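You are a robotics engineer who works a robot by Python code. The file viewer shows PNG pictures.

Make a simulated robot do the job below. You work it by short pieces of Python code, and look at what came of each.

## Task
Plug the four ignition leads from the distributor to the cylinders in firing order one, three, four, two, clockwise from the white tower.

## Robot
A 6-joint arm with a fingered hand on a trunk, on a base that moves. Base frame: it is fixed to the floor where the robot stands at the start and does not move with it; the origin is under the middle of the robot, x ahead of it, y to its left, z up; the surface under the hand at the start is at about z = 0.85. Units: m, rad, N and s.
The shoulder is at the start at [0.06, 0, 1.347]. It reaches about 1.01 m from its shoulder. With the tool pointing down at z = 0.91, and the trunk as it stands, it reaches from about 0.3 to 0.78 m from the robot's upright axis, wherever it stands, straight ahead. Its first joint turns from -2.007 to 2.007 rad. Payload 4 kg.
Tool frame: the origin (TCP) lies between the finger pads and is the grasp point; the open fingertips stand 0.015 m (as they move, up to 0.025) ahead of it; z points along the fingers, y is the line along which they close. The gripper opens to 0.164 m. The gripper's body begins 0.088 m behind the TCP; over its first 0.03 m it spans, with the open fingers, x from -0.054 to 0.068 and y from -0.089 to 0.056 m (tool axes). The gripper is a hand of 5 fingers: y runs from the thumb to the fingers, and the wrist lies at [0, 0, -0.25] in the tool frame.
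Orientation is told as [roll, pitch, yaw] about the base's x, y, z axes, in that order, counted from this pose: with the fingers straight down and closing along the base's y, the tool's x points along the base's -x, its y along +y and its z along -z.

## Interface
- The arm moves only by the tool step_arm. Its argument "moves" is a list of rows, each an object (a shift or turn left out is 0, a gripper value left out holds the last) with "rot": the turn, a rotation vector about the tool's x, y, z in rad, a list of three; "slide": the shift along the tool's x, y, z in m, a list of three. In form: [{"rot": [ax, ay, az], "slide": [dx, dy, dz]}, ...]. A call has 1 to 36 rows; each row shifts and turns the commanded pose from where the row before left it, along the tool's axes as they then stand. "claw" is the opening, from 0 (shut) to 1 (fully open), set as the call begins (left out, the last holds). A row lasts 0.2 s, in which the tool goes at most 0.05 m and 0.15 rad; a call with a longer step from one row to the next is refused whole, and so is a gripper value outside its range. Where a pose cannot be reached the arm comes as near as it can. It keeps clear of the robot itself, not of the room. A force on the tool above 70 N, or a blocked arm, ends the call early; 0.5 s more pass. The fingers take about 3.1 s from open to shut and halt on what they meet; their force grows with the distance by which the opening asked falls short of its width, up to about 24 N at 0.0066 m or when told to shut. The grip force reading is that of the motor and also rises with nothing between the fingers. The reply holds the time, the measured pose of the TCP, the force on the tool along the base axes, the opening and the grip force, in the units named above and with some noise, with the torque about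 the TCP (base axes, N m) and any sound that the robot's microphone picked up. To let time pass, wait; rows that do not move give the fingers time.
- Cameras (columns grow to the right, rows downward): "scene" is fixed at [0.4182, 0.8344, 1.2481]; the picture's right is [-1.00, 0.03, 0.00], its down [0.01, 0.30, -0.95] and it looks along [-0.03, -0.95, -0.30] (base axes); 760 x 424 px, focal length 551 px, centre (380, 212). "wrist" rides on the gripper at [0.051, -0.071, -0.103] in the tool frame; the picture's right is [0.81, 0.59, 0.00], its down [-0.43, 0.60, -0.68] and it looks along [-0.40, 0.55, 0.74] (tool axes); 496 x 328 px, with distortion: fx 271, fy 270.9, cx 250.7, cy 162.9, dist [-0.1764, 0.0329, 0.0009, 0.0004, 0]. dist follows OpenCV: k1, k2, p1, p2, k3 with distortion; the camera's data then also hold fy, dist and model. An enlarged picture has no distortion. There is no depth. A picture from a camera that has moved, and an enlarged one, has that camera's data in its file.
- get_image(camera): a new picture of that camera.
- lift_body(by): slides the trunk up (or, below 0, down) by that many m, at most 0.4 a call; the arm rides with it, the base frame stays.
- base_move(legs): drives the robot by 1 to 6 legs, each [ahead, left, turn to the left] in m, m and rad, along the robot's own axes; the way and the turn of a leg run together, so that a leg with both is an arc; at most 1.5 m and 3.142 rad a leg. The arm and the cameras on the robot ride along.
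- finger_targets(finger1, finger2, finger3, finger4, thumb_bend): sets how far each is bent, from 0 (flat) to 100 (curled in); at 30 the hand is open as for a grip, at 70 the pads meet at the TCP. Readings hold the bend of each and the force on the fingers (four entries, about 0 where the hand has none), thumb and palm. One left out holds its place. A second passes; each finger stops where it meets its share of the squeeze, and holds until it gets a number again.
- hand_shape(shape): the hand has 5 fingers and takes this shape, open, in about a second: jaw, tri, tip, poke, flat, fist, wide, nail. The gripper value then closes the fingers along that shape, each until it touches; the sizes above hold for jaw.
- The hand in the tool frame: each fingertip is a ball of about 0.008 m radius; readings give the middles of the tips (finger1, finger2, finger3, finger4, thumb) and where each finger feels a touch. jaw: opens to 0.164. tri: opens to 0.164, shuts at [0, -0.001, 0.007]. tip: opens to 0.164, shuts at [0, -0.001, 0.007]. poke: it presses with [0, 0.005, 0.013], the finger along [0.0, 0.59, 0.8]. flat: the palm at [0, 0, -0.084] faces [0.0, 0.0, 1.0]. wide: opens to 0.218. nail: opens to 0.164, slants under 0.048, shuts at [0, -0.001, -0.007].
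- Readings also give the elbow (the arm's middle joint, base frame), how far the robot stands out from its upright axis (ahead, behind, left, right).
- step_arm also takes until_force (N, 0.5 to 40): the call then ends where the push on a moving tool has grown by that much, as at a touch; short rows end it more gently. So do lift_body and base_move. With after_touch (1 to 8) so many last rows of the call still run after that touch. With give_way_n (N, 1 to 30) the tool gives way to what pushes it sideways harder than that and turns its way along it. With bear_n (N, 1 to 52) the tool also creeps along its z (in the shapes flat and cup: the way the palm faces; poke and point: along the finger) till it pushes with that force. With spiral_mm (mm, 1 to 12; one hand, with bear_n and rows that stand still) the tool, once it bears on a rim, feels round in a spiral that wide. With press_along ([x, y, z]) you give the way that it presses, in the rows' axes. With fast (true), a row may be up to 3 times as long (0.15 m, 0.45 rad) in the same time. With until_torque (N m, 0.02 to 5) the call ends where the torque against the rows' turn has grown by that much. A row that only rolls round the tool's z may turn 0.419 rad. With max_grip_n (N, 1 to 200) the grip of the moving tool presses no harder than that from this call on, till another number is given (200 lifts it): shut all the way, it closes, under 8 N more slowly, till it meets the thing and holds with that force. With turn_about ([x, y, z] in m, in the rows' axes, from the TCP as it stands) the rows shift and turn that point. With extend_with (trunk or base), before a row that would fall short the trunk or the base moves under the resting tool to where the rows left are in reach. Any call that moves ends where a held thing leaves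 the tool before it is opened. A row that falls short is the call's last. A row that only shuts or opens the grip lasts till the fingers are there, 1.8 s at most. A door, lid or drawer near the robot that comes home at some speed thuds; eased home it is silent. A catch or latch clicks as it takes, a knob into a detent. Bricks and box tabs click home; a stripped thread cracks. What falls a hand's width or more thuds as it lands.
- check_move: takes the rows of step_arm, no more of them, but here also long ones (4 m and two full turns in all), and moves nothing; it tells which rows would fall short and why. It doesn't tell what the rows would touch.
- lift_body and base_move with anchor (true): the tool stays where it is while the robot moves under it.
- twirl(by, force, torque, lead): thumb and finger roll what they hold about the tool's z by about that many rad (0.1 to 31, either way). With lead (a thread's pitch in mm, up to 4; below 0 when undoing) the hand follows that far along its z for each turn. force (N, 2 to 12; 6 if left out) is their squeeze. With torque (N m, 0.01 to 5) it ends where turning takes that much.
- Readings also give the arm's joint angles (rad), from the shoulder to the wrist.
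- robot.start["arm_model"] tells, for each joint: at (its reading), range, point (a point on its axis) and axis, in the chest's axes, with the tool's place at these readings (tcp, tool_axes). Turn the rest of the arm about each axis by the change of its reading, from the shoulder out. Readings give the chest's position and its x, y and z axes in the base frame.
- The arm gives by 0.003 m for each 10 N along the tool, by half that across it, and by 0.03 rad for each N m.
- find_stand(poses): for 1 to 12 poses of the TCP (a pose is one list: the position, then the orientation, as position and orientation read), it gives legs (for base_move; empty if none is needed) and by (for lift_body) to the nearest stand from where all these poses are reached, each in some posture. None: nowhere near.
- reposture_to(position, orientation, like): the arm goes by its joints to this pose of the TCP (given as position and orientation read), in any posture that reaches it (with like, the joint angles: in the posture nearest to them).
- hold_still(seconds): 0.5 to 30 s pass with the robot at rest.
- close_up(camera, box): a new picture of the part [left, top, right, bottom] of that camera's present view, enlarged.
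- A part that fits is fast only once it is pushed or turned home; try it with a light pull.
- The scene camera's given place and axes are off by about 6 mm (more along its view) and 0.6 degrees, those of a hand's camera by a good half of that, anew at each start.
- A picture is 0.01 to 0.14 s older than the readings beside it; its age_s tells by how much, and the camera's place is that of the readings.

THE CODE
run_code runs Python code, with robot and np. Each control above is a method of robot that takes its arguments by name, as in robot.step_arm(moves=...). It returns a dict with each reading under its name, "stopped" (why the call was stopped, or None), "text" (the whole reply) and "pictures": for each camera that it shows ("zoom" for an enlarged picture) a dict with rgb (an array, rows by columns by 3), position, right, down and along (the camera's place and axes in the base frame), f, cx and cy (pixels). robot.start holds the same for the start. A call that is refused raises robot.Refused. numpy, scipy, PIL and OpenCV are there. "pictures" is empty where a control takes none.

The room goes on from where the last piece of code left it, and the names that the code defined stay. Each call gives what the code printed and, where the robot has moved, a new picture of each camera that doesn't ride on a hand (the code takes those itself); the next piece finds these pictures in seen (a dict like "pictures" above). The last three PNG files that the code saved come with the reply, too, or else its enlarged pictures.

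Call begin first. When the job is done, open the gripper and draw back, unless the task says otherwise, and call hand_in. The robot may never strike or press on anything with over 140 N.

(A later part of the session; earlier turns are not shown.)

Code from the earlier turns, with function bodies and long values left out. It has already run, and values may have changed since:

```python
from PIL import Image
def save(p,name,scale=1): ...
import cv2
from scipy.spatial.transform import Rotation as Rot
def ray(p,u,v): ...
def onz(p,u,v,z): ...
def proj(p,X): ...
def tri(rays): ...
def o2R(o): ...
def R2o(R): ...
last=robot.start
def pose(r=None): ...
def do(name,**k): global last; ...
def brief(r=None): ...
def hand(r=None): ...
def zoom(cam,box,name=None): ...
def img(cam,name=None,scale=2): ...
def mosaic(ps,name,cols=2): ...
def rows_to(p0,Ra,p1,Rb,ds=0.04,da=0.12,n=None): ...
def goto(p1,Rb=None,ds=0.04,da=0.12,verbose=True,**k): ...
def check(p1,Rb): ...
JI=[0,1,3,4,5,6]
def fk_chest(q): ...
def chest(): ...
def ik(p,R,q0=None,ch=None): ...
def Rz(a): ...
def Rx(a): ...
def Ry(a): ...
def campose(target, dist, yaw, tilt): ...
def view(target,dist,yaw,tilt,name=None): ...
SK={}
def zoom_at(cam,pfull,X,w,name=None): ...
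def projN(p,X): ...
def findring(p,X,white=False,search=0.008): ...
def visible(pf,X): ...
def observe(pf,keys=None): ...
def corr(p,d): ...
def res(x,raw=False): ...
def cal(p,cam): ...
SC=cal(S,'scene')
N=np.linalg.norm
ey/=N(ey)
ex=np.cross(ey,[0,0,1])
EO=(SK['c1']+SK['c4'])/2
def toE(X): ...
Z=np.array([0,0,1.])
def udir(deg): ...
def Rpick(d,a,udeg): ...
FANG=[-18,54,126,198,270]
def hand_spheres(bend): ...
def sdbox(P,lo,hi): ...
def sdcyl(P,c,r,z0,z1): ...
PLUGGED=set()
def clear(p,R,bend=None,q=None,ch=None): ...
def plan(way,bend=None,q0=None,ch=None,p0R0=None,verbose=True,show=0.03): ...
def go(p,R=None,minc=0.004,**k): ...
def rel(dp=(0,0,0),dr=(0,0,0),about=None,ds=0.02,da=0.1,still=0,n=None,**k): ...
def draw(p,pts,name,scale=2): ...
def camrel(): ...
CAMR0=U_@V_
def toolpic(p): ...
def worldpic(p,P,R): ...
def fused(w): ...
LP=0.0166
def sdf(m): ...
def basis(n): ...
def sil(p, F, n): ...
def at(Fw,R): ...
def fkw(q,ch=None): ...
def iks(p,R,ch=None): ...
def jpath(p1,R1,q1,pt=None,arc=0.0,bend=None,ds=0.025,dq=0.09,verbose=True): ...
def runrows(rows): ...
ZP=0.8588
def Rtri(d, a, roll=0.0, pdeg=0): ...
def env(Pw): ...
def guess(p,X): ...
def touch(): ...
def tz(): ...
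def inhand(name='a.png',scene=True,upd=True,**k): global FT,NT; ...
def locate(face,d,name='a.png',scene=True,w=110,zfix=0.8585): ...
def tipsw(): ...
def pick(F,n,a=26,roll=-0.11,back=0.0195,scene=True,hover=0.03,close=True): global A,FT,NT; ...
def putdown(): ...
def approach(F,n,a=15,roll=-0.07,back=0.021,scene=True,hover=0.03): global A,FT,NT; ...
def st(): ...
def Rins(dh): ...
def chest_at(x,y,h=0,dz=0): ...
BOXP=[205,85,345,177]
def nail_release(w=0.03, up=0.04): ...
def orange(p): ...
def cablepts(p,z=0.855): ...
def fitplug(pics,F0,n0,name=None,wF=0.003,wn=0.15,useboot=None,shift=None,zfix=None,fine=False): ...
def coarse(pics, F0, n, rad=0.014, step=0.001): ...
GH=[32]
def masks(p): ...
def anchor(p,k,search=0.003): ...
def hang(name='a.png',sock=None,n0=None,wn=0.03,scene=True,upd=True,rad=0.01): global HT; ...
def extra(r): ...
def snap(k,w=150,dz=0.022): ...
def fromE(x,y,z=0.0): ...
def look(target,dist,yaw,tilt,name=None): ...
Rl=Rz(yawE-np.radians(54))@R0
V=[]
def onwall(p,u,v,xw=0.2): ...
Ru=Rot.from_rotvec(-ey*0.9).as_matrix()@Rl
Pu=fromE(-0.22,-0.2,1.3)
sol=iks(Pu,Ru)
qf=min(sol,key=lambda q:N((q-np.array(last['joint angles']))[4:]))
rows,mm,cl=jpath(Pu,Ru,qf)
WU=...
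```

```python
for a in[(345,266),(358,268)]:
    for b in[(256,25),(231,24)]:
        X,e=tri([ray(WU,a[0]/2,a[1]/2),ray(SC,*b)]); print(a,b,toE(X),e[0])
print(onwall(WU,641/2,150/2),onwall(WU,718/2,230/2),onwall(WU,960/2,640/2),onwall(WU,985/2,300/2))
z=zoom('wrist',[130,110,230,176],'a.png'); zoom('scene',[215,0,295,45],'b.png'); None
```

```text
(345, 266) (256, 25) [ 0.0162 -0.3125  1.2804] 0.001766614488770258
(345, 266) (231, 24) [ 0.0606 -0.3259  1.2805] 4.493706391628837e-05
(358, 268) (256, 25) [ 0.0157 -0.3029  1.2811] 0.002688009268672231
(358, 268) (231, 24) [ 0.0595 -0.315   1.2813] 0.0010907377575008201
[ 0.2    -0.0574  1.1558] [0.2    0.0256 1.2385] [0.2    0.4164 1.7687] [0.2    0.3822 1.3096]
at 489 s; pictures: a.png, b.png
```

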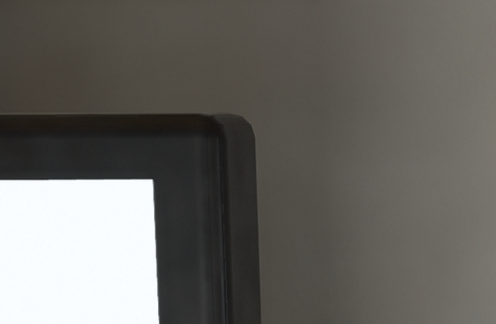

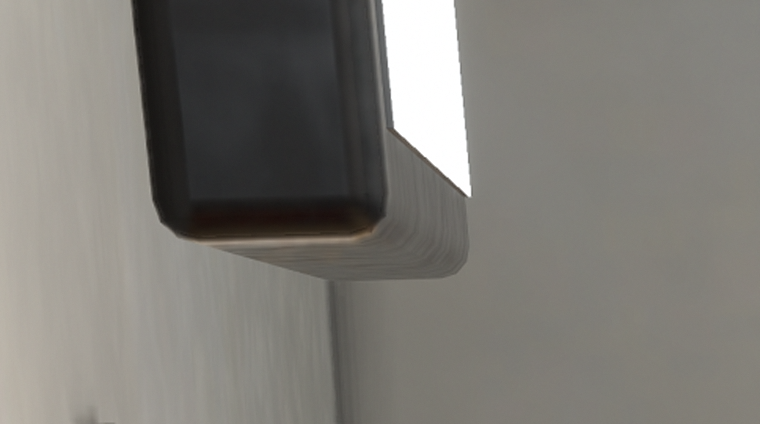

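```python
_env1=env
def env(Pw):
    D=_env1(Pw);P=toE(Pw)
    D['lamp1']=sdbox(P,[0.005,-1.1,1.272],[0.072,-0.298,2.0]); D['lamp2']=sdbox(P,[-0.03,0.2,1.26],[0.1,1.0,2.0])
    return D
NAILK=np.array([(0.058,-0.037),(0.043,-0.010),(0.02,-0.007)])
_hs0=hand_spheres
def hand_spheres(bend):
    sp,nm=_hs0(bend)
    sp=sp.copy()
    for i,n_ in enumerate(nm):
        if n_=='wrist' and sp[i,3]>0.049: sp[i,3]=0.047 if sp[i,2]>-0.23 else 0.05
    return sp,nm
def nail_spheres(r_tip,spare=0):
    sp,nm=hand_spheres([spare,60,60,spare,60]); keep=[i for i,n_ in enumerate(nm) if not n_.startswith(('f2','f3','f5'))]
    out=[sp[i] for i in keep]; nm=[nm[i] for i in keep]
    for i in(1,2,4):
        u=udir(FANG[i]); J=[(0.046,-0.087),(0.046+0.62*r_tip,-0.037),(r_tip+0.021,-0.011),(r_tip,-0.0075)]; J=[u*r+Z*z for r,z in J]
        for j in range(3):
            for t in np.linspace(0,1,5,endpoint=False): out.append(np.r_[J[j]*(1-t)+J[j+1]*t,0.0095 if j<2 else 0.009]); nm.append('f%d.%d'%(i+1,j))
        out.append(np.r_[J[3],0.009]); nm.append('f%d.tip'%(i+1))
    return np.array(out),nm
def cur_spheres():
    if last['shape']=='nail':
        t=last['fingertips'][1]; r=np.hypot(t[0],t[1])
        if r<0.04: return nail_spheres(r,max(last['bend'][0],last['bend'][3]))
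    return hand_spheres(last['bend'])
def clear(p,R,bend=None,q=None,ch=None):
    sp,nm=cur_spheres() if bend is None else (nail_spheres(*bend) if isinstance(bend,tuple) else hand_spheres(bend))
    Pw=sp[:,:3]@R.T+p; rad=sp[:,3]; nm=list(nm)
    if q is not None:
        c,C=ch or chest(); pts=fk_chest(q)[2]; pts={k:C@v+c for k,v in pts.items()}
        e_=[pts[5]*(1-t)+pts[4]*t for t in np.linspace(0.1,1.3,13)]+[pts[1]*(1-t)+pts[3]*t for t in np.linspace(0.5,1,5)]
        Pw=np.r_[Pw,e_]; rad=np.r_[rad,[0.048]*13+[0.07]*5]; nm+=['arm']*18
    out={}
    for k,d in env(Pw).items():
        d=d-rad;i=d.argmin();out[k]=(round(float(d[i]),4),nm[i])
    return out
Pv=fromE(-0.22,-0.15,1.15); qv=[q for q in iks(Pv,Rl) if q[5]>0][0]
rows,mm,cl=jpath(Pv,Rl,qv); runrows(rows)
for nme,i,a,b in[('B1',0,(706,146),(612,143)),('C1',0,(342,189),(255,195)),('D1',0,(537,257),(452,257)),('B2',2,(240,158),(299,156)),('C2',2,(0,224),(32,222))]:
    print(nme,'tip',toE(onz(V[i],a[0]/2,a[1]/2,ZP)),'neck',toE(onz(V[i],b[0]/2,b[1]/2,ZP)))
for i,a in[(0,(300,281)),(0,(700,279)),(1,(300,289)),(1,(700,288)),(2,(300,290)),(2,(20,293))]: print('edge',toE(onz(V[i],a[0]/2,a[1]/2,0.85)))
import matplotlib
matplotlib.use('Agg')
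import matplotlib.pyplot as plt
fig=plt.figure(figsize=(16,6))
for v in V+[cal(img('scene'),'scene')]:
    C=toE(cablepts(v,0.8535)); plt.plot(C[:,1],C[:,0],'.',ms=1)
plt.xlim(0.3,-0.7); plt.ylim(-0.2,0.22); plt.gca().set_aspect('equal'); plt.grid(); plt.xticks(np.arange(-0.7,0.3,0.05)); plt.yticks(np.arange(-0.2,0.22,0.02)); plt.tight_layout(); plt.savefig('a.png'); plt.close()
```

```text
rows 26 margin 0.36 {}
t 495.0 stop None pos [0.3451, -0.0671, 1.1505] ori [-0.001, 0.0, -0.822] F [-0.5, -0.2, 0.3] w 0.1232 gf 0.1 q [0.024, 0.607, 0.0, 1.609, 0.0, 0.925, -0.777]
B1 tip [0.1082 0.1632 0.8588] neck [0.1081 0.1059 0.8588]
C1 tip [ 0.1367 -0.0585  0.8588] neck [ 0.1383 -0.1169  0.8588]
D1 tip [0.1908 0.0647 0.8588] neck [0.1903 0.0072 0.8588]
B2 tip [ 0.1074 -0.4309  0.8588] neck [ 0.1081 -0.3928  0.8588]
C2 tip [ 0.143  -0.6454  0.8588] neck [ 0.1434 -0.6135  0.8588]
edge [ 0.2161 -0.1082  0.85  ]
edge [0.2164 0.1865 0.85  ]
edge [ 0.2166 -0.3691  0.85  ]
edge [ 0.2152 -0.0738  0.85  ]
edge [ 0.2182 -0.4202  0.85  ]
edge [ 0.2161 -0.6804  0.85  ]
Traceback (most recent call last):
  File "code75", line 45, in <module>
    import matplotlib
ModuleNotFoundError: No module named 'matplotlib'
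at 495 s; pictures: scene
```

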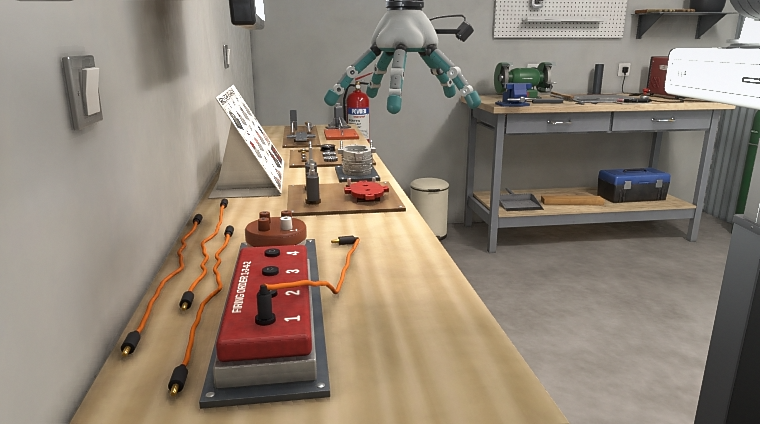

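```python
WALL=0.212
_env2=env
def env(Pw):
    D=_env2(Pw);P=toE(Pw)
    D['switch']=sdbox(P,[0.19,-0.07,1.14],[0.22,0.05,1.25]); D['table']=sdbox(P,[-0.33,-3,0.7],[0.216,0.267,0.85])
    return D
def topmap(pics,name='a.png',z=0.854,xr=(-0.3,0.23),yr=(0.27,-0.72),s=1500):
    xs=np.arange(xr[1],xr[0],-1/s); ys=np.arange(yr[0],yr[1],-1/s)
    G=EO+xs[:,None,None]*ex+ys[None,:,None]*ey+Z*z
    M=np.zeros(G.shape,np.uint8); best=np.full(G.shape[:2],1e9)
    for p in pics:
        X=G-p['position']; zc=X@p['along']; x=X@p['right']/zc; y=X@p['down']/zc; r2=x*x+y*y
        if p.get('dist') is not None:
            k1,k2,p1_,p2_,k3=p['dist']; k=1+k1*r2+k2*r2*r2
            x,y=x*k+2*p1_*x*y+p2_*(r2+2*x*x), y*k+p1_*(r2+2*y*y)+2*p2_*x*y
        u=p['cx']+p['f']*x; v=p['cy']+p['f']*y; H,W=p['rgb'].shape[:2]
        ok=(zc>0)&(u>0)&(u<W-1)&(v>0)&(v<H-1)&(r2<1.6)
        if p.get('dist') is not None: ok&=(u>120+0.15*np.maximum(v-100,0))&(u<368-0.15*np.maximum(v-100,0))&(v<225)
        cost=np.where(ok,N(X,axis=2)**2/np.abs(X[...,2])/p['f'],1e9)
        I=cv2.remap(np.asarray(p['rgb']).astype(np.uint8),u.astype(np.float32),v.astype(np.float32),cv2.INTER_LINEAR)
        m=cost<best; M[m]=I[m]; best[m]=cost[m]
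    M=np.ascontiguousarray(M)
    for x in np.arange(-0.3,0.23,0.05):
        r=int((xr[1]-x)*s); cv2.line(M,(0,r),(14,r),(255,255,255),1); cv2.putText(M,'%.2f'%x,(16,r+4),0,0.4,(255,255,0),1)
        for y in np.arange(-0.7,0.27,0.05): cv2.circle(M,(int((yr[0]-y)*s),r),1,(0,255,255),-1)
    for y in np.arange(-0.7,0.27,0.05):
        c=int((yr[0]-y)*s); cv2.putText(M,'%.2f'%y,(c-18,12),0,0.4,(255,255,0),1)
    Image.fromarray(M).save(name)
topmap(V+[cal(img('scene'),'scene')])
```

```text
at 495 s; pictures: a.png
```

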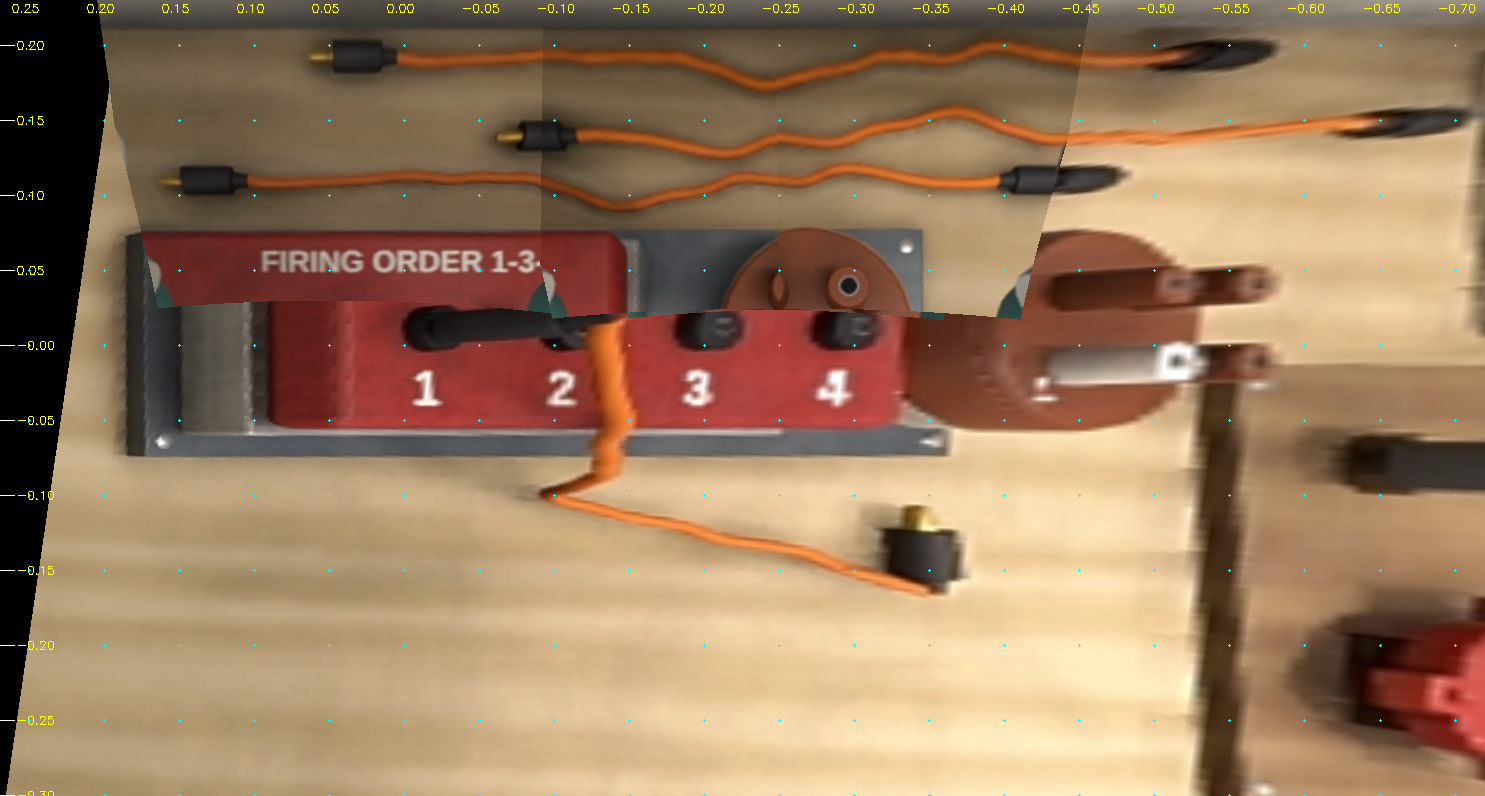

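```python
RE=Rtri(ey,0,0)
go(fromE(-0.15,-0.12,1.1),RE,verbose=False)
do('hand_shape',shape='nail'); do('step_arm',moves=[{}],claw=0.018/0.164)
r=do('base_move',legs=[[0.31,0.03,0.0]],anchor=True); brief(); print(last['robot x, y, heading']); hand()
face=fromE(0.137,-0.075,ZP); d=ey.copy()
G=face-d*0.061
way=[(G*[1,1,0]+Z*1.03,RE),(G*[1,1,0]+Z*0.9,RE),(G*[1,1,0]+Z*0.853,RE)]
plan(way)
go(*way[0],verbose=False); go(*way[1],ds=0.02); do('hold_still',seconds=0.5)
F,n,P,R=locate(face,d,'a.png'); img('wrist','b.png'); None
```

```text
t 507.7 stop None pos [0.405, -0.0264, 1.1006] ori [-0.001, -0.001, -1.462] F [0.0, 0.2, 0.6] w 0.018 gf 0.1 q [0.019, 0.195, 0.0, 2.438, -0.002, 0.508, -0.127]
[0.0072, -0.0183, -0.003]
bend [0.0, 72.0, 72.0, 0.0, 60.0] ff [0.1, 0.0, 0.0, 0.0, 0.0, 0.0] tips [[0.1114, -0.036, -0.0099], [0.0098, 0.0137, -0.0074], [-0.0101, 0.0136, -0.0063], [-0.1131, -0.0366, -0.0106], [-0.0008, -0.0166, -0.0067]]
[ 0.699 -0.012  1.03 ] q [-0.01  0.94  1.37  0.    0.83 -0.1 ] margin 0.2 err 0.0 min|q6| 0.51 {'wall': (0.0198, 'f2.1')}
[ 0.699 -0.012  0.9  ] q [-0.01  1.21  1.24  0.    0.7  -0.1 ] margin 0.61 err 0.0 min|q6| 0.7 {'wall': (0.0198, 'f2.1'), 'cover': (0.0204, 'f5.1'), 'head': (0.029, 'f5.1')}
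[ 0.699 -0.012  0.853] q [-0.01  1.32  1.15  0.    0.67 -0.1 ] margin 0.73 err 0.0 min|q6| 0.67 {'table': (0.0015, 'f2.tip'), 'wall': (0.0198, 'f2.1'), 'plate': (0.0115, 'f5.1'), 'cover': (0.0151, 'f5.1'), 'head': (0.0091, 'f5.1')}
t 511.7 stop None pos [0.697, -0.0143, 0.8971] ori [0.002, 0.004, -1.464] F [-0.1, 0.9, 0.0] w 0.0179 gf 0.0 q [-0.009, 1.196, 0.0, 1.267, 0.01, 0.672, -0.11]
   err 0.0041 0.006
face [0.6921 0.0487 0.8582] n [-0.1142  0.9932 -0.0227] E [ 0.1368 -0.0746  0.8582] [(23, 35), (3, 32)] 0.109 [ 0.0008 -0.0001]
at 512 s; pictures: scene, a.png, b.png
```

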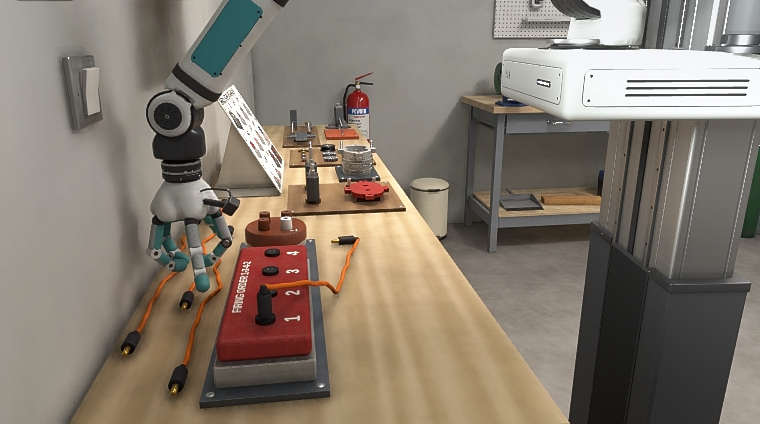

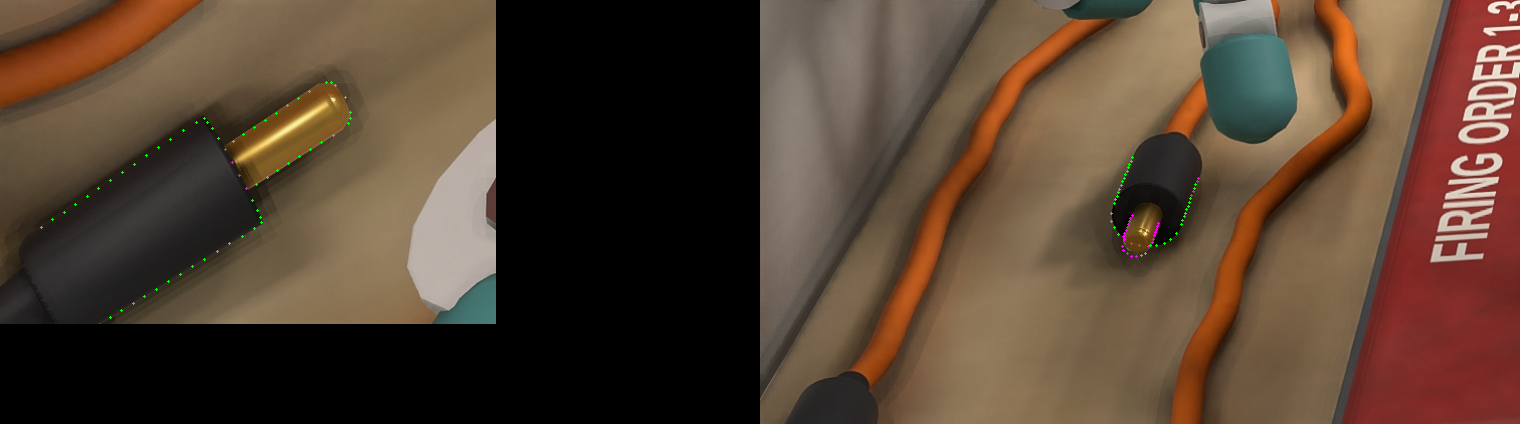

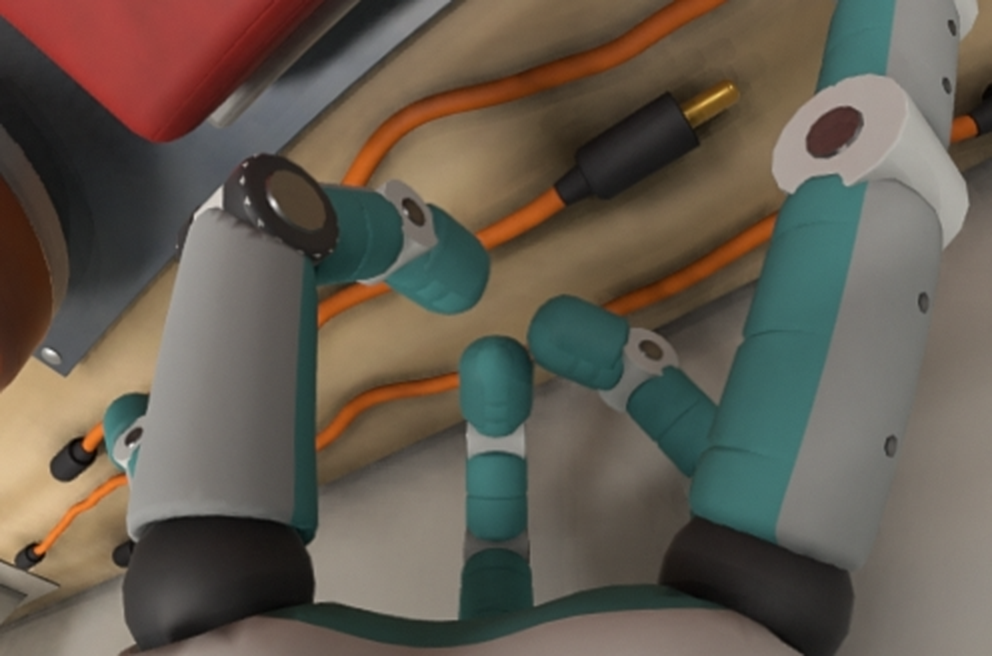

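```python
def cableline(F,n,w=None,dist=0.019):
    d=n*[1,1,0]; d/=N(d); neck=F-d*0.0425
    if w is None:
        w=img('wrist'); P,R=fused(w); w=worldpic(w,P,R)
    C=cablepts(w,0.8565); r=N((C-neck)[:,:2],axis=1)
    k=(r>0.006)&(r<0.012); 
    if k.sum()<8: raise RuntimeError('no cable at neck')
    dc=(C[k].mean(0)-neck)*[1,1,0]; dc/=N(dc)
    for _ in range(2):
        s=(C-neck)@dc; t=(C-neck)@np.cross(Z,dc); k=(s>0.004)&(s<0.03)&(np.abs(t)<0.009)
        m=(C[k].mean(0)-neck)*[1,1,0]; dc=m/N(m)
    print('neck',toE(neck),'cable dir E',np.round([dc@ex,dc@ey],2),'pts',k.sum(),'smax',s[k].max().round(3))
    return neck+dc*dist,-dc
def cable_pick(G,dc,P,R,pics=True):
    # dc: direction from cable to plug; keeps the tool's x on the side it is on
    sg=1 if R[:,0]@dc>0 else -1
    Rg=Rtri(dc*sg,0,0); Pg=G-Rg@np.array([0,-0.0015,0]); Pg[2]=P[2]
    w,wc,q=plan([(Pg,Rg),(Pg*[1,1,0]+Z*0.858,Rg)])
    assert wc>0.002 and w>0.02
    rel([Pg[0]-P[0],Pg[1]-P[1],0],Rot.from_matrix(Rg@R.T).as_rotvec(),ds=0.01,da=0.05)
    r=rel([0,0,0.862-P[2]],ds=0.005,until_force=4); assert not r['stopped'],r['stopped']
    r=rel((0,0,-0.016),ds=0.002,until_force=3.0); st(); print('z',fused(img('wrist'))[0][2])
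    return Rg
def cable_shut(name='b.png'):
    P,R=pose(); ps=[zoom_at('scene',SC,P+Z*0.005,126),zoom('wrist',BOXP)]
    r=do('step_arm',moves=[{}]*8,claw=0,max_grip_n=18,bear_n=6); st(); print('z',fused(img('wrist'))[0][2],'grip',last['grasp_force'],last['gripper_width'])
    rel((0,0,0.02),ds=0.004,still=2); st(); print('grip',last['grasp_force'],last['gripper_width'])
    ps+=[zoom_at('scene',SC,P+Z*0.015,126),zoom('wrist',BOXP)]
    mosaic(ps,name)
w=img('wrist'); P,R=fused(w)
G,dc=cableline(F,n,worldpic(w,P,R))
cable_pick(G,dc,P,R); cable_shut()
```

```text
neck [ 0.137  -0.1171  0.8582] cable dir E [ 0.08 -1.  ] pts 463 smax 0.03
[ 0.702 -0.012  0.898] q [-0.01  1.21  1.24  0.    0.69 -0.18] margin 0.72 err 0.0 min|q6| 0.69 {'wall': (0.0145, 'f3.1'), 'cover': (0.0219, 'f5.1'), 'head': (0.0269, 'f1.tip')}
[ 0.702 -0.012  0.858] q [-0.01  1.31  1.16  0.    0.67 -0.18] margin 0.73 err 0.0 min|q6| 0.67 {'table': (0.0065, 'f2.tip'), 'wall': (0.0145, 'f3.1'), 'plate': (0.0126, 'f1.tip'), 'cover': (0.0181, 'f5.1'), 'head': (0.0121, 'f5.1')}
F [-0.51, -0.39, 1.7] bend [0.0, 71.0, 72.0, 0.0, 60.0] ff [0.1, 0.1, 0.0, 0.0, 0.1, 0.0] tips [[0.0101, 0.0134, -0.0082], [-0.0098, 0.0135, -0.0083], [-0.0008, -0.0166, -0.0067]]
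[]
z 0.8514568970984346
F [-0.86, -0.59, 6.3] bend [14.0, 74.0, 74.0, 0.0, 64.0] ff [3.7, 0.1, 0.1, 0.0, 0.0, 0.1] tips [[0.0077, 0.0074, -0.0059], [-0.0056, 0.0077, -0.0059], [-0.0003, -0.0098, -0.0052]]
['touch: [[0.1037, -0.0338, 0.0021], -, -, -, -]']
z 0.8532014781134674 grip 17.9 0.0006
F [0.17, 0.05, -0.05] bend [27.0, 74.0, 74.0, 20.0, 64.0] ff [0.1, 0.0, 0.0, 0.1, 0.0, 0.0] tips [[0.0077, 0.0074, -0.0059], [-0.0056, 0.0077, -0.0059], [-0.0003, -0.0098, -0.0052]]
[]
grip 17.9 0.0006
at 523 s; pictures: scene, b.png
```

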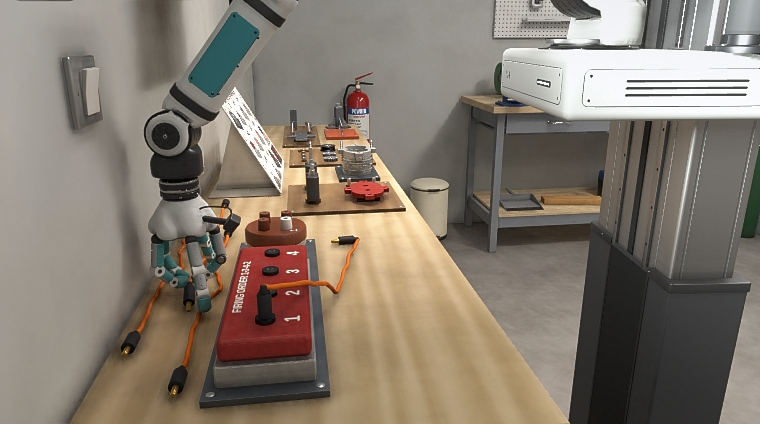

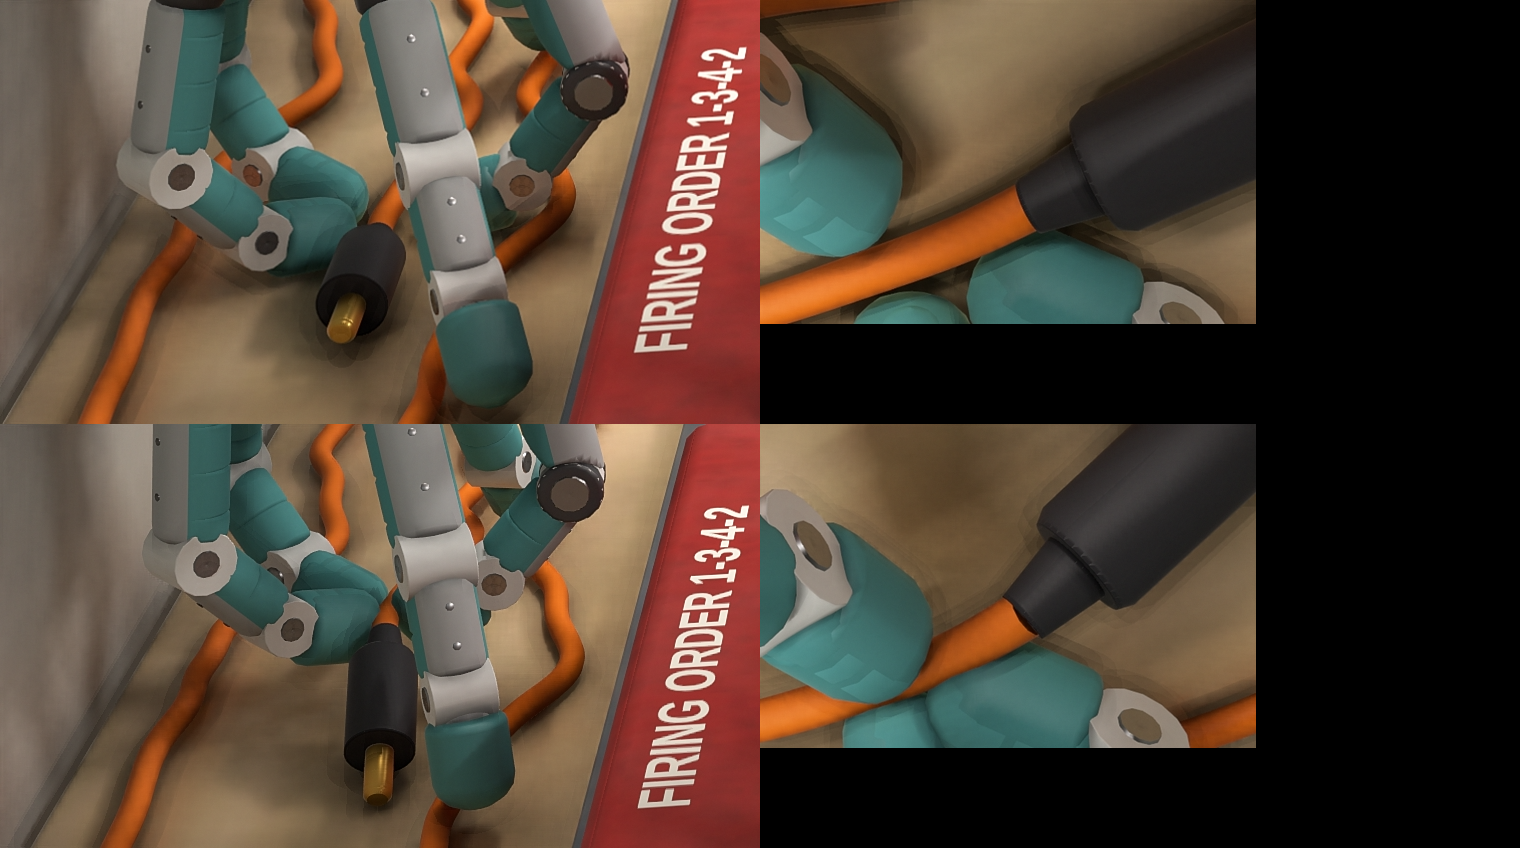

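```python
rel(Z*0.05+ey*0.025-ex*0.008,ds=0.005,still=2); do('hold_still',seconds=1); st(); print(last['grasp_force'],last['gripper_width'])
HT=np.array([0.02,-0.002,0.036]); h=hang('a.png'); zoom('wrist',BOXP,'b.png'); None
```

```text
F [0.01, -0.03, -0.56] bend [27.0, 74.0, 74.0, 20.0, 64.0] ff [0.0, 0.0, 0.0, 0.1, 0.0, 0.1] tips [[0.0077, 0.0074, -0.0059], [-0.0056, 0.0077, -0.0059], [-0.0003, -0.0098, -0.0052]]
[]
18.5 0.0006
face [0.6855 0.03   0.8833] n [ 0.041  -0.0767 -0.9962] tool [ 0.0179 -0.003   0.0365] [(19, 27), (0, 40)] 0.141 [0.1 0.  0.1 1.3]
at 531 s; pictures: scene, a.png, b.png
```

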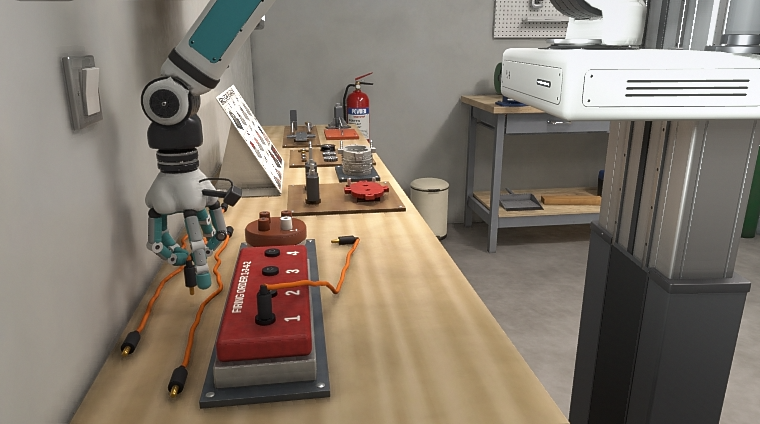

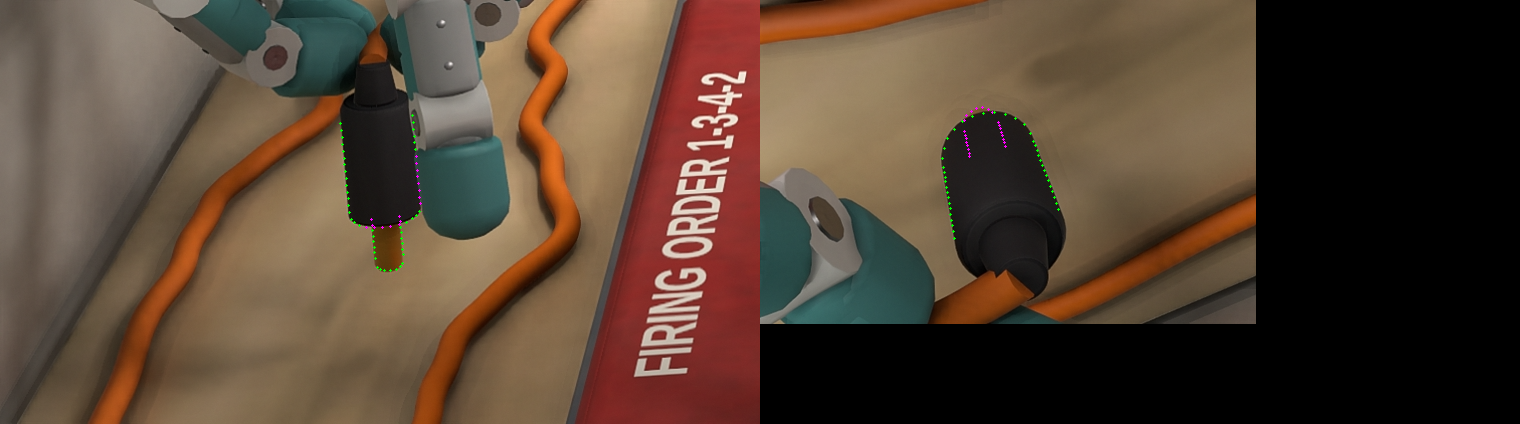

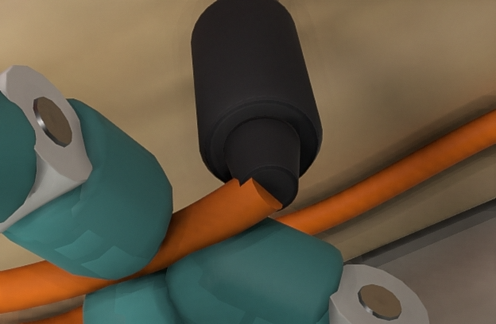

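```python
def Ryaw(deg): return Rz(np.radians(deg))@RE
def align(k,tol=0.0006,name='a.png',nmax=6):
    for it in range(nmax):
        do('hold_still',seconds=1.5); h1=hang(None,k); do('hold_still',seconds=0.55); h=hang(name,k)
        # the pivot, not the swinging tip, gives the rest position
        e1=h1[0]+h1[1]*LP-SK[k]; e2=h[0]+h[1]*LP-SK[k]; e=(e1+e2)/2
        if N(e[:2])<tol and e[2]<0.0055 and N(e1-e2)<0.0015: return e
        if N(e[:2])>0.0025 and e[2]>0.012: rel([-e[0],-e[1],0],ds=0.002)
        else: rel([-e[0]*0.9,-e[1]*0.9,-e[2]+0.0035],ds=0.0015 if e[2]>0.008 else 0.0005)
    return e
Rk=Ryaw(35); P,R=pose()
tgt=SK['c4']+Z*(LP+0.02)-Rk@HT
way=[(P*[1,1,0]+Z*tgt[2],R),(tgt,Rk)]
plan(way+[(tgt-Z*0.03,Rk)]); plan([(SK['c4']+Z*0.012,Rk)],p0R0=(SK['c4']+Z*0.04,Rk),bend=(0.015,27))
for p_,R_ in way: go(p_,R_,ds=0.008,da=0.04,verbose=False)
e=align('c4'); print(e)
```

```text
[0.69  0.012 0.999] q [-0.06  0.97  1.4  -0.    0.77 -0.14] margin 0.65 err 0.0 min|q6| 0.7 {'wall': (0.0264, 'f3.1'), 'switch': (0.0215, 'wrist')}
[ 0.574 -0.016  0.999] q [-0.01  0.75  1.86  0.    0.53 -0.71] margin 0.7 err 0.0 min|q6| 0.53 {}
[ 0.574 -0.016  0.969] q [-0.01  0.82  1.84  0.    0.48 -0.71] margin 0.71 err 0.0 min|q6| 0.48 {'t3': (0.0283, 'f4.tip')}
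[ 0.56  -0.004  0.938] q [-0.04  0.87  1.86  0.    0.41 -0.69] margin 0.69 err 0.0 min|q6| 0.41 {'cover': (0.0138, 'f1.tip'), 'dist': (0.0108, 'f4.tip'), 'c4': (0.0107, 'f5.tip'), 'c3': (0.029, 'f2.2'), 't3': (0.0256, 'f4.2'), 'head': (0.0296, 'f1.tip')}
face [ 0.5584 -0.0026  0.9613] n [ 0.0294 -0.0012 -0.9996] tool [ 0.0209 -0.0019  0.0363] [(18, 33), (0, 35)] 0.152 [-0.1 -0.1  0.1 -1.3] ('tip off mm', array([-1.4,  1.6, 18.8]), [array([-0.47,  0.8 ]), array([-0.06,  0.02])])
face [ 0.5572 -0.003   0.9611] n [-0.006  -0.0192 -0.9998] tool [ 0.0214 -0.0031  0.0365] [(17, 27), (0, 36)] 0.112 [0.1 0.  0.  0.3] ('tip off mm', array([-3.2,  0.9, 18.6]), [array([-0.44,  0.9 ]), array([-0.05,  0.05])])
face [ 0.5601 -0.0032  0.9614] n [-0.0036 -0.0086 -1.    ] tool [ 0.0224 -0.0021  0.0365] [(17, 30), (0, 37)] 0.113 [-0.  -0.   0.1 -0.1] ('tip off mm', array([-0.3,  0.9, 18.8]), [array([-1.65,  0.64]), array([-0.09,  0.02])])
face [ 0.5602 -0.0031  0.9613] n [-0.0057 -0.0094 -0.9999] tool [ 0.0224 -0.0019  0.0364] [(18, 32), (0, 37)] 0.107 [-0.  -0.   0.  -0.1] ('tip off mm', array([-0.3,  0.9, 18.8]), [array([-1.72,  0.58]), array([-0.09,  0.02])])
face [ 0.5597 -0.0044  0.9476] n [-0.0051  0.0091 -0.9999] tool [ 0.0217 -0.0031  0.0359] [(13, 32), (0, 32)] 0.121 [-0.  -0.   0.  -0.1] ('tip off mm', array([-0.7, -0. ,  5. ]), [array([0.08, 1.09]), array([-0.06,  0.04])])
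face [ 0.56   -0.0053  0.9472] n [ 0.0027 -0.0134 -0.9999] tool [ 0.0209 -0.0034  0.0363] [(17, 32), (0, 33)] 0.129 [-0. -0.  0. -0.] ('tip off mm', array([-0.3, -1.3,  4.7]), [array([0.07, 1.19]), array([-0.04,  0.02])])
face [ 0.5614 -0.0044  0.9456] n [-0.0021 -0.0107 -0.9999] tool [ 0.0215 -0.0031  0.0355] [(15, 31), (0, 35)] 0.141 [ 0. -0.  0.  0.] ('tip off mm', array([ 1.1, -0.3,  3.1]), [array([-0.41,  0.76]), array([-0.05,  0.05])])
face [ 0.5614 -0.0044  0.9456] n [-0.0042 -0.0104 -0.9999] tool [ 0.0215 -0.0032  0.0356] [(16, 31), (0, 35)] 0.136 [-0. -0.  0. -0.] ('tip off mm', array([ 1. , -0.3,  3. ]), [array([-0.41,  0.85]), array([-0.04,  0.02])])
face [ 0.5601 -0.0031  0.9462] n [-0.008  -0.0024 -1.    ] tool [ 0.0222 -0.0025  0.036 ] [(16, 31), (0, 34)] 0.12 [ 0. -0.  0. -0.] ('tip off mm', array([-0.4,  1. ,  3.7]), [array([-1.04,  0.58]), array([-0.06,  0.02])])
face [ 0.5604 -0.0034  0.9463] n [-0.0017 -0.0109 -0.9999] tool [ 0.0219 -0.0025  0.036 ] [(18, 33), (0, 32)] 0.14 [-0.  -0.   0.  -0.1] ('tip off mm', array([0. , 0.6, 3.8]), [array([-1.1 ,  0.61]), array([-0.04,  0.02])])
face [ 0.5603 -0.0045  0.9464] n [-0.0058 -0.0211 -0.9998] tool [ 0.0214 -0.0044  0.035 ] [(17, 32), (0, 33)] 0.162 [-0. -0.  0. -0.] ('tip off mm', array([-0.2, -0.7,  3.8]), [array([-0.14,  1.35]), array([-0.06,  0.02])])
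face [ 0.5603 -0.004   0.9462] n [-0.0022 -0.0038 -1.    ] tool [ 0.0218 -0.004   0.0351] [(17, 32), (0, 34)] 0.132 [-0.  -0.   0.1 -0.1] ('tip off mm', array([-0.1,  0.1,  3.7]), [array([-0.09,  1.36]), array([-0.04,  0.02])])
[-0.0001 -0.0003  0.0038]
at 560 s; pictures: scene, a.png
```

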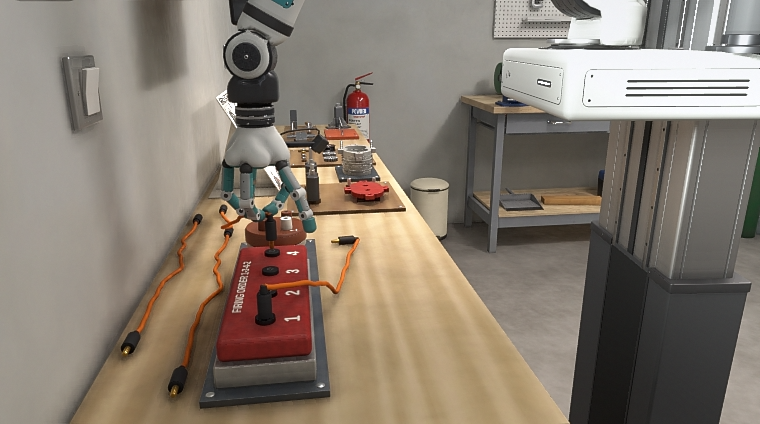

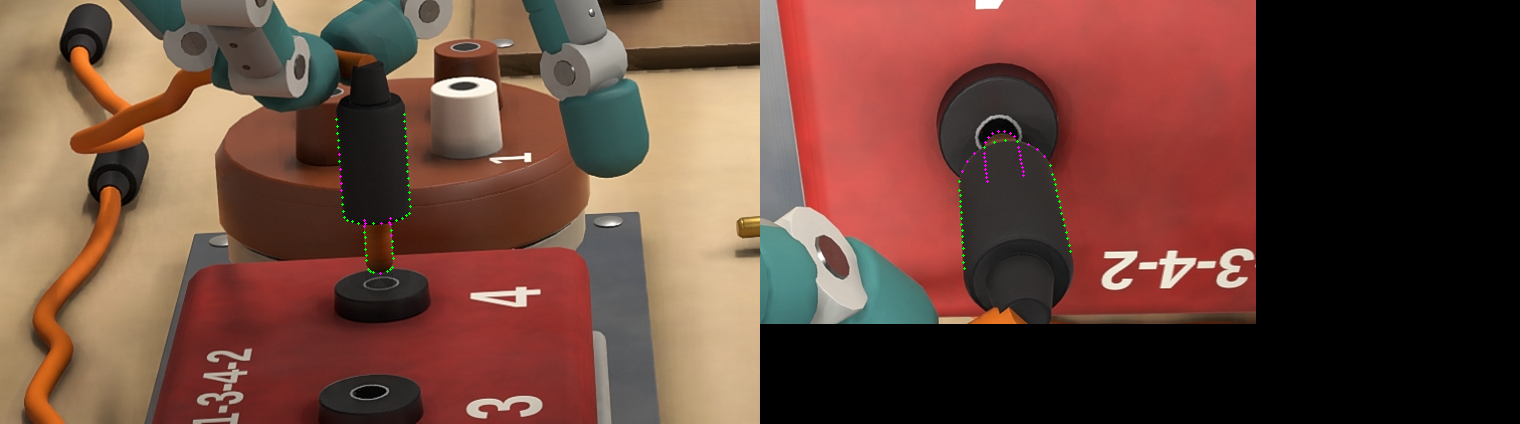

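```python
def depth(k,name=None):
    # how far the pin is in, from the scene camera, with the plug on the socket's axis
    GH[0]=16
    p=cal(zoom_at('scene',SC,SK[k]+Z*0.02,126),'scene'); g,dk,t=masks(p); GH[0]=32
    im=np.asarray(p['rgb']).astype(np.uint8).copy()
    for hgt in(0,0.005,0.010,0.0166):
        for sgn in(-1,1):
            uv=projN(p,SK[k]+Z*(hgt+0.0425)+ex*sgn*0.008); cv2.line(im,(int(uv[0]),int(uv[1])),(int(uv[0]-sgn*8),int(uv[1])),(0,255,0),1)
    return im[:,190:570]
def enter(k,e,name='a.png'):
    ps=[]
    r=rel([0,0,-e[2]-0.0045],ds=0.0005,still=2); r=do('hold_still',seconds=0.5); print(last['position'],r['mean force'],extra(r)); ps.append(depth(k))
    ps.append(zoom('wrist',[205,55,335,150]))
    h=hang(None,k,upd=False); ps+=h[4]['ims'][:1]
    mosaic(ps,name,3)
    return h
h=enter('c4',e)
```

```text
[0.5776, -0.0192, 0.9727] [0.38, 0.23, -0.12] ['stops so far: 1']
face [ 0.5605 -0.0049  0.9382] n [-0.0096 -0.0026 -1.    ] tool [ 0.0208 -0.0022  0.0352] [(9, 33), (0, 30)] 0.084 [0.  0.  0.  0.2] ('tip off mm', array([ 0. , -0.7, -4.3]), [None, None])
at 564 s; pictures: scene
```

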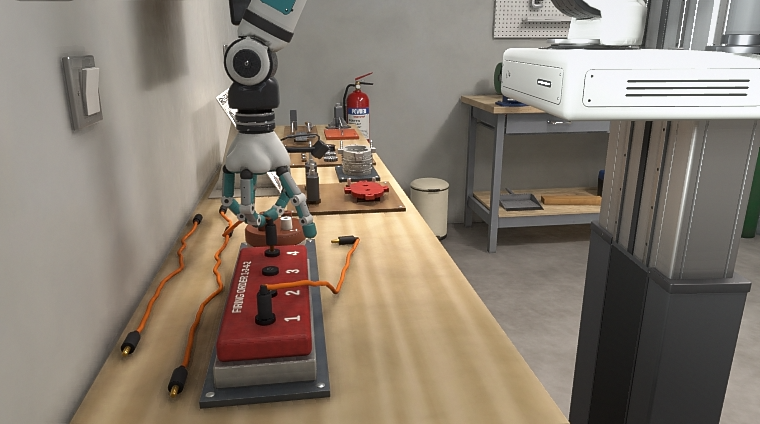

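```python
def tack(k,fmax=2.8,name='b.png'):
    ps=[]
    for i in range(6):
        r0=rel([0,0,-0.002],ds=0.0005,still=2); r=do('hold_still',seconds=0.5); print(last['position'],r['mean force'],r['finger forces'])
        if r['mean force'][2]>fmax: break
    ps.append(depth(k))
    for i in range(4):
        r0=rel([0,0,0.002],ds=0.001,still=2); r=do('hold_still',seconds=0.5); print(last['position'],r['mean force'])
        if r['mean force'][2]<1.0: break
    ps.append(depth(k)); ps.append(zoom('wrist',[205,55,335,150])); mosaic(ps,name,3)
tack('c4')
```

```text
[0.5754, -0.0189, 0.9714] [-0.18, 0.08, 0.53] [0.0, 0.0, 0.0, 0.0, 0.1, 0.0]
[0.5779, -0.0194, 0.9704] [0.13, 0.23, 1.18] [0.0, 0.0, 0.0, 0.1, 0.0, 0.1]
[0.5772, -0.0175, 0.9677] [0.44, 0.21, 1.74] [0.0, 0.0, 0.1, 0.1, 0.1, 0.0]
[0.5774, -0.0185, 0.9652] [0.04, 0.44, 1.58] [0.0, 0.0, 0.0, 0.1, 0.0, 0.1]
[0.5782, -0.0185, 0.9624] [-0.1, -0.32, 2.5] [0.0, 0.1, 0.0, 0.1, 0.0, 0.1]
[0.577, -0.0185, 0.9604] [0.55, 0.04, 3.4] [0.0, 0.1, 0.0, 0.0, 0.1, 0.0]
[0.5788, -0.0183, 0.9631] [-0.09, 0.27, 0.65]
at 577 s; pictures: scene, b.png
```

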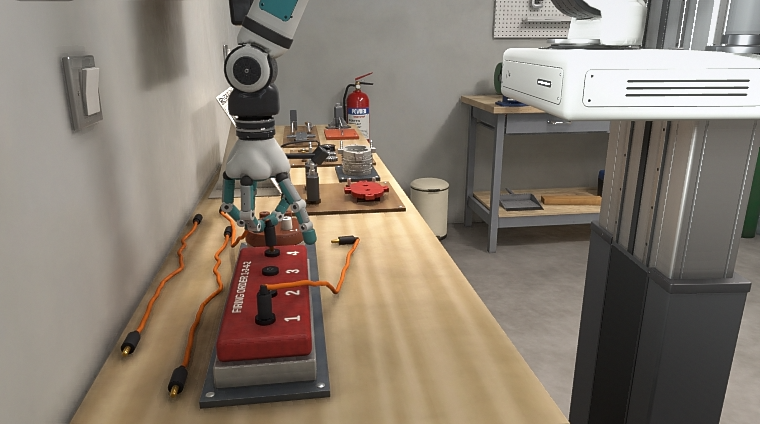

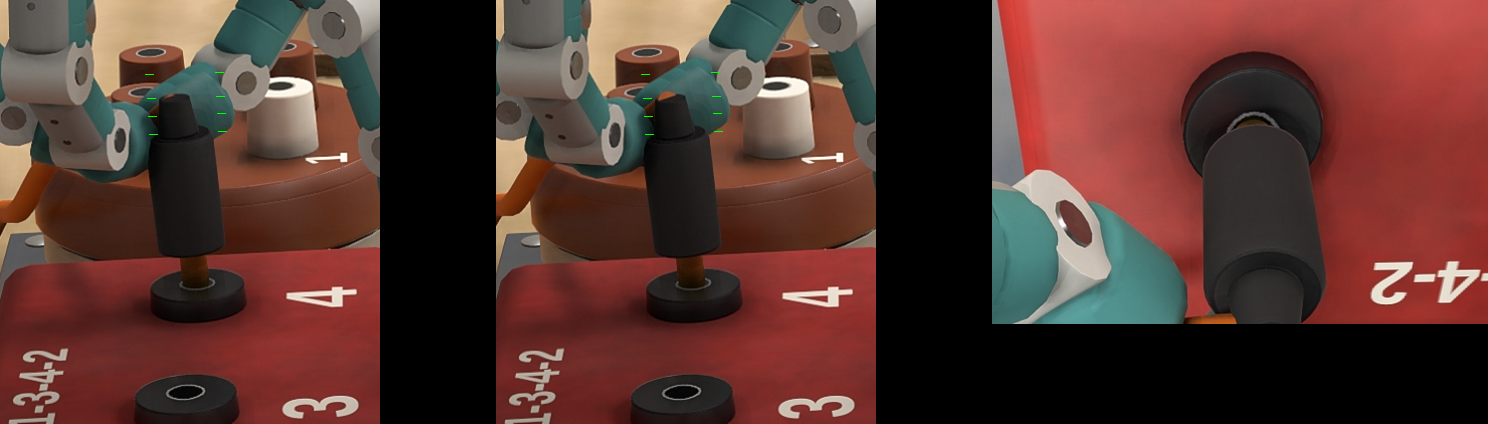

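```python
def regrip(k,name='a.png',Rk=None):
    do('step_arm',moves=[{}]*4,claw=0.012/0.164); do('step_arm',moves=[{}]*5,claw=0.040/0.164); st()
    ps=[depth(k)]
    P,R=fused(img('wrist')); gp=SK[k]+Z*0.0335; tgt=gp-R@np.array([0,0,-0.0075])
    rel([tgt[0]-P[0],tgt[1]-P[1],0],ds=0.003); rel([0,0,tgt[2]-P[2]],ds=0.003,still=2); st()
    ps.append(depth(k)); ps.append(zoom('wrist',[175,70,325,197])); mosaic(ps,name,3)
def seat(k,name='b.png'):
    r=do('step_arm',moves=[{}]*6,claw=0,max_grip_n=200); st(); ps=[depth(k)]; snapd=False
    for i in range(14):
        r0=rel([0,0,-0.002],ds=0.001,still=2); r=do('hold_still',seconds=0.5); x=[l for l in extra(r0)+extra(r) if 'heard' in l]
        print(last['position'],r['mean force'],r['finger forces'],x); snapd|=any('snap' in l for l in x)
        if r['mean force'][2]>(15 if snapd else 22): break
    ps.append(depth(k))
    r0=rel([0,0,0.006],ds=0.001,still=2); r=do('hold_still',seconds=0.5); print('unload',r['mean force'],extra(r0))
    r0=do('step_arm',moves=[{}]*4,claw=0.042/0.164); print(extra(r0)); st()
    ps.append(depth(k)); mosaic(ps,name,3)
    if snapd: PLUGGED.add(k)
    return snapd
regrip('c4')
```

```text
F [0.0, 0.08, -0.47] bend [0.0, 65.0, 65.0, 0.0, 54.0] ff [0.0, 0.0, 0.1, 0.1, 0.0, 0.1] tips [[0.0166, 0.022, -0.0084], [-0.0161, 0.0232, -0.0082], [-0.0003, -0.0281, -0.0068]]
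[]
F [0.05, 0.21, -0.03] bend [0.0, 65.0, 65.0, 0.0, 54.0] ff [0.1, 0.1, 0.0, 0.1, 0.0, 0.0] tips [[0.0166, 0.022, -0.0084], [-0.0161, 0.0232, -0.0082], [-0.0003, -0.0281, -0.0068]]
[]
at 584 s; pictures: scene, a.png
```

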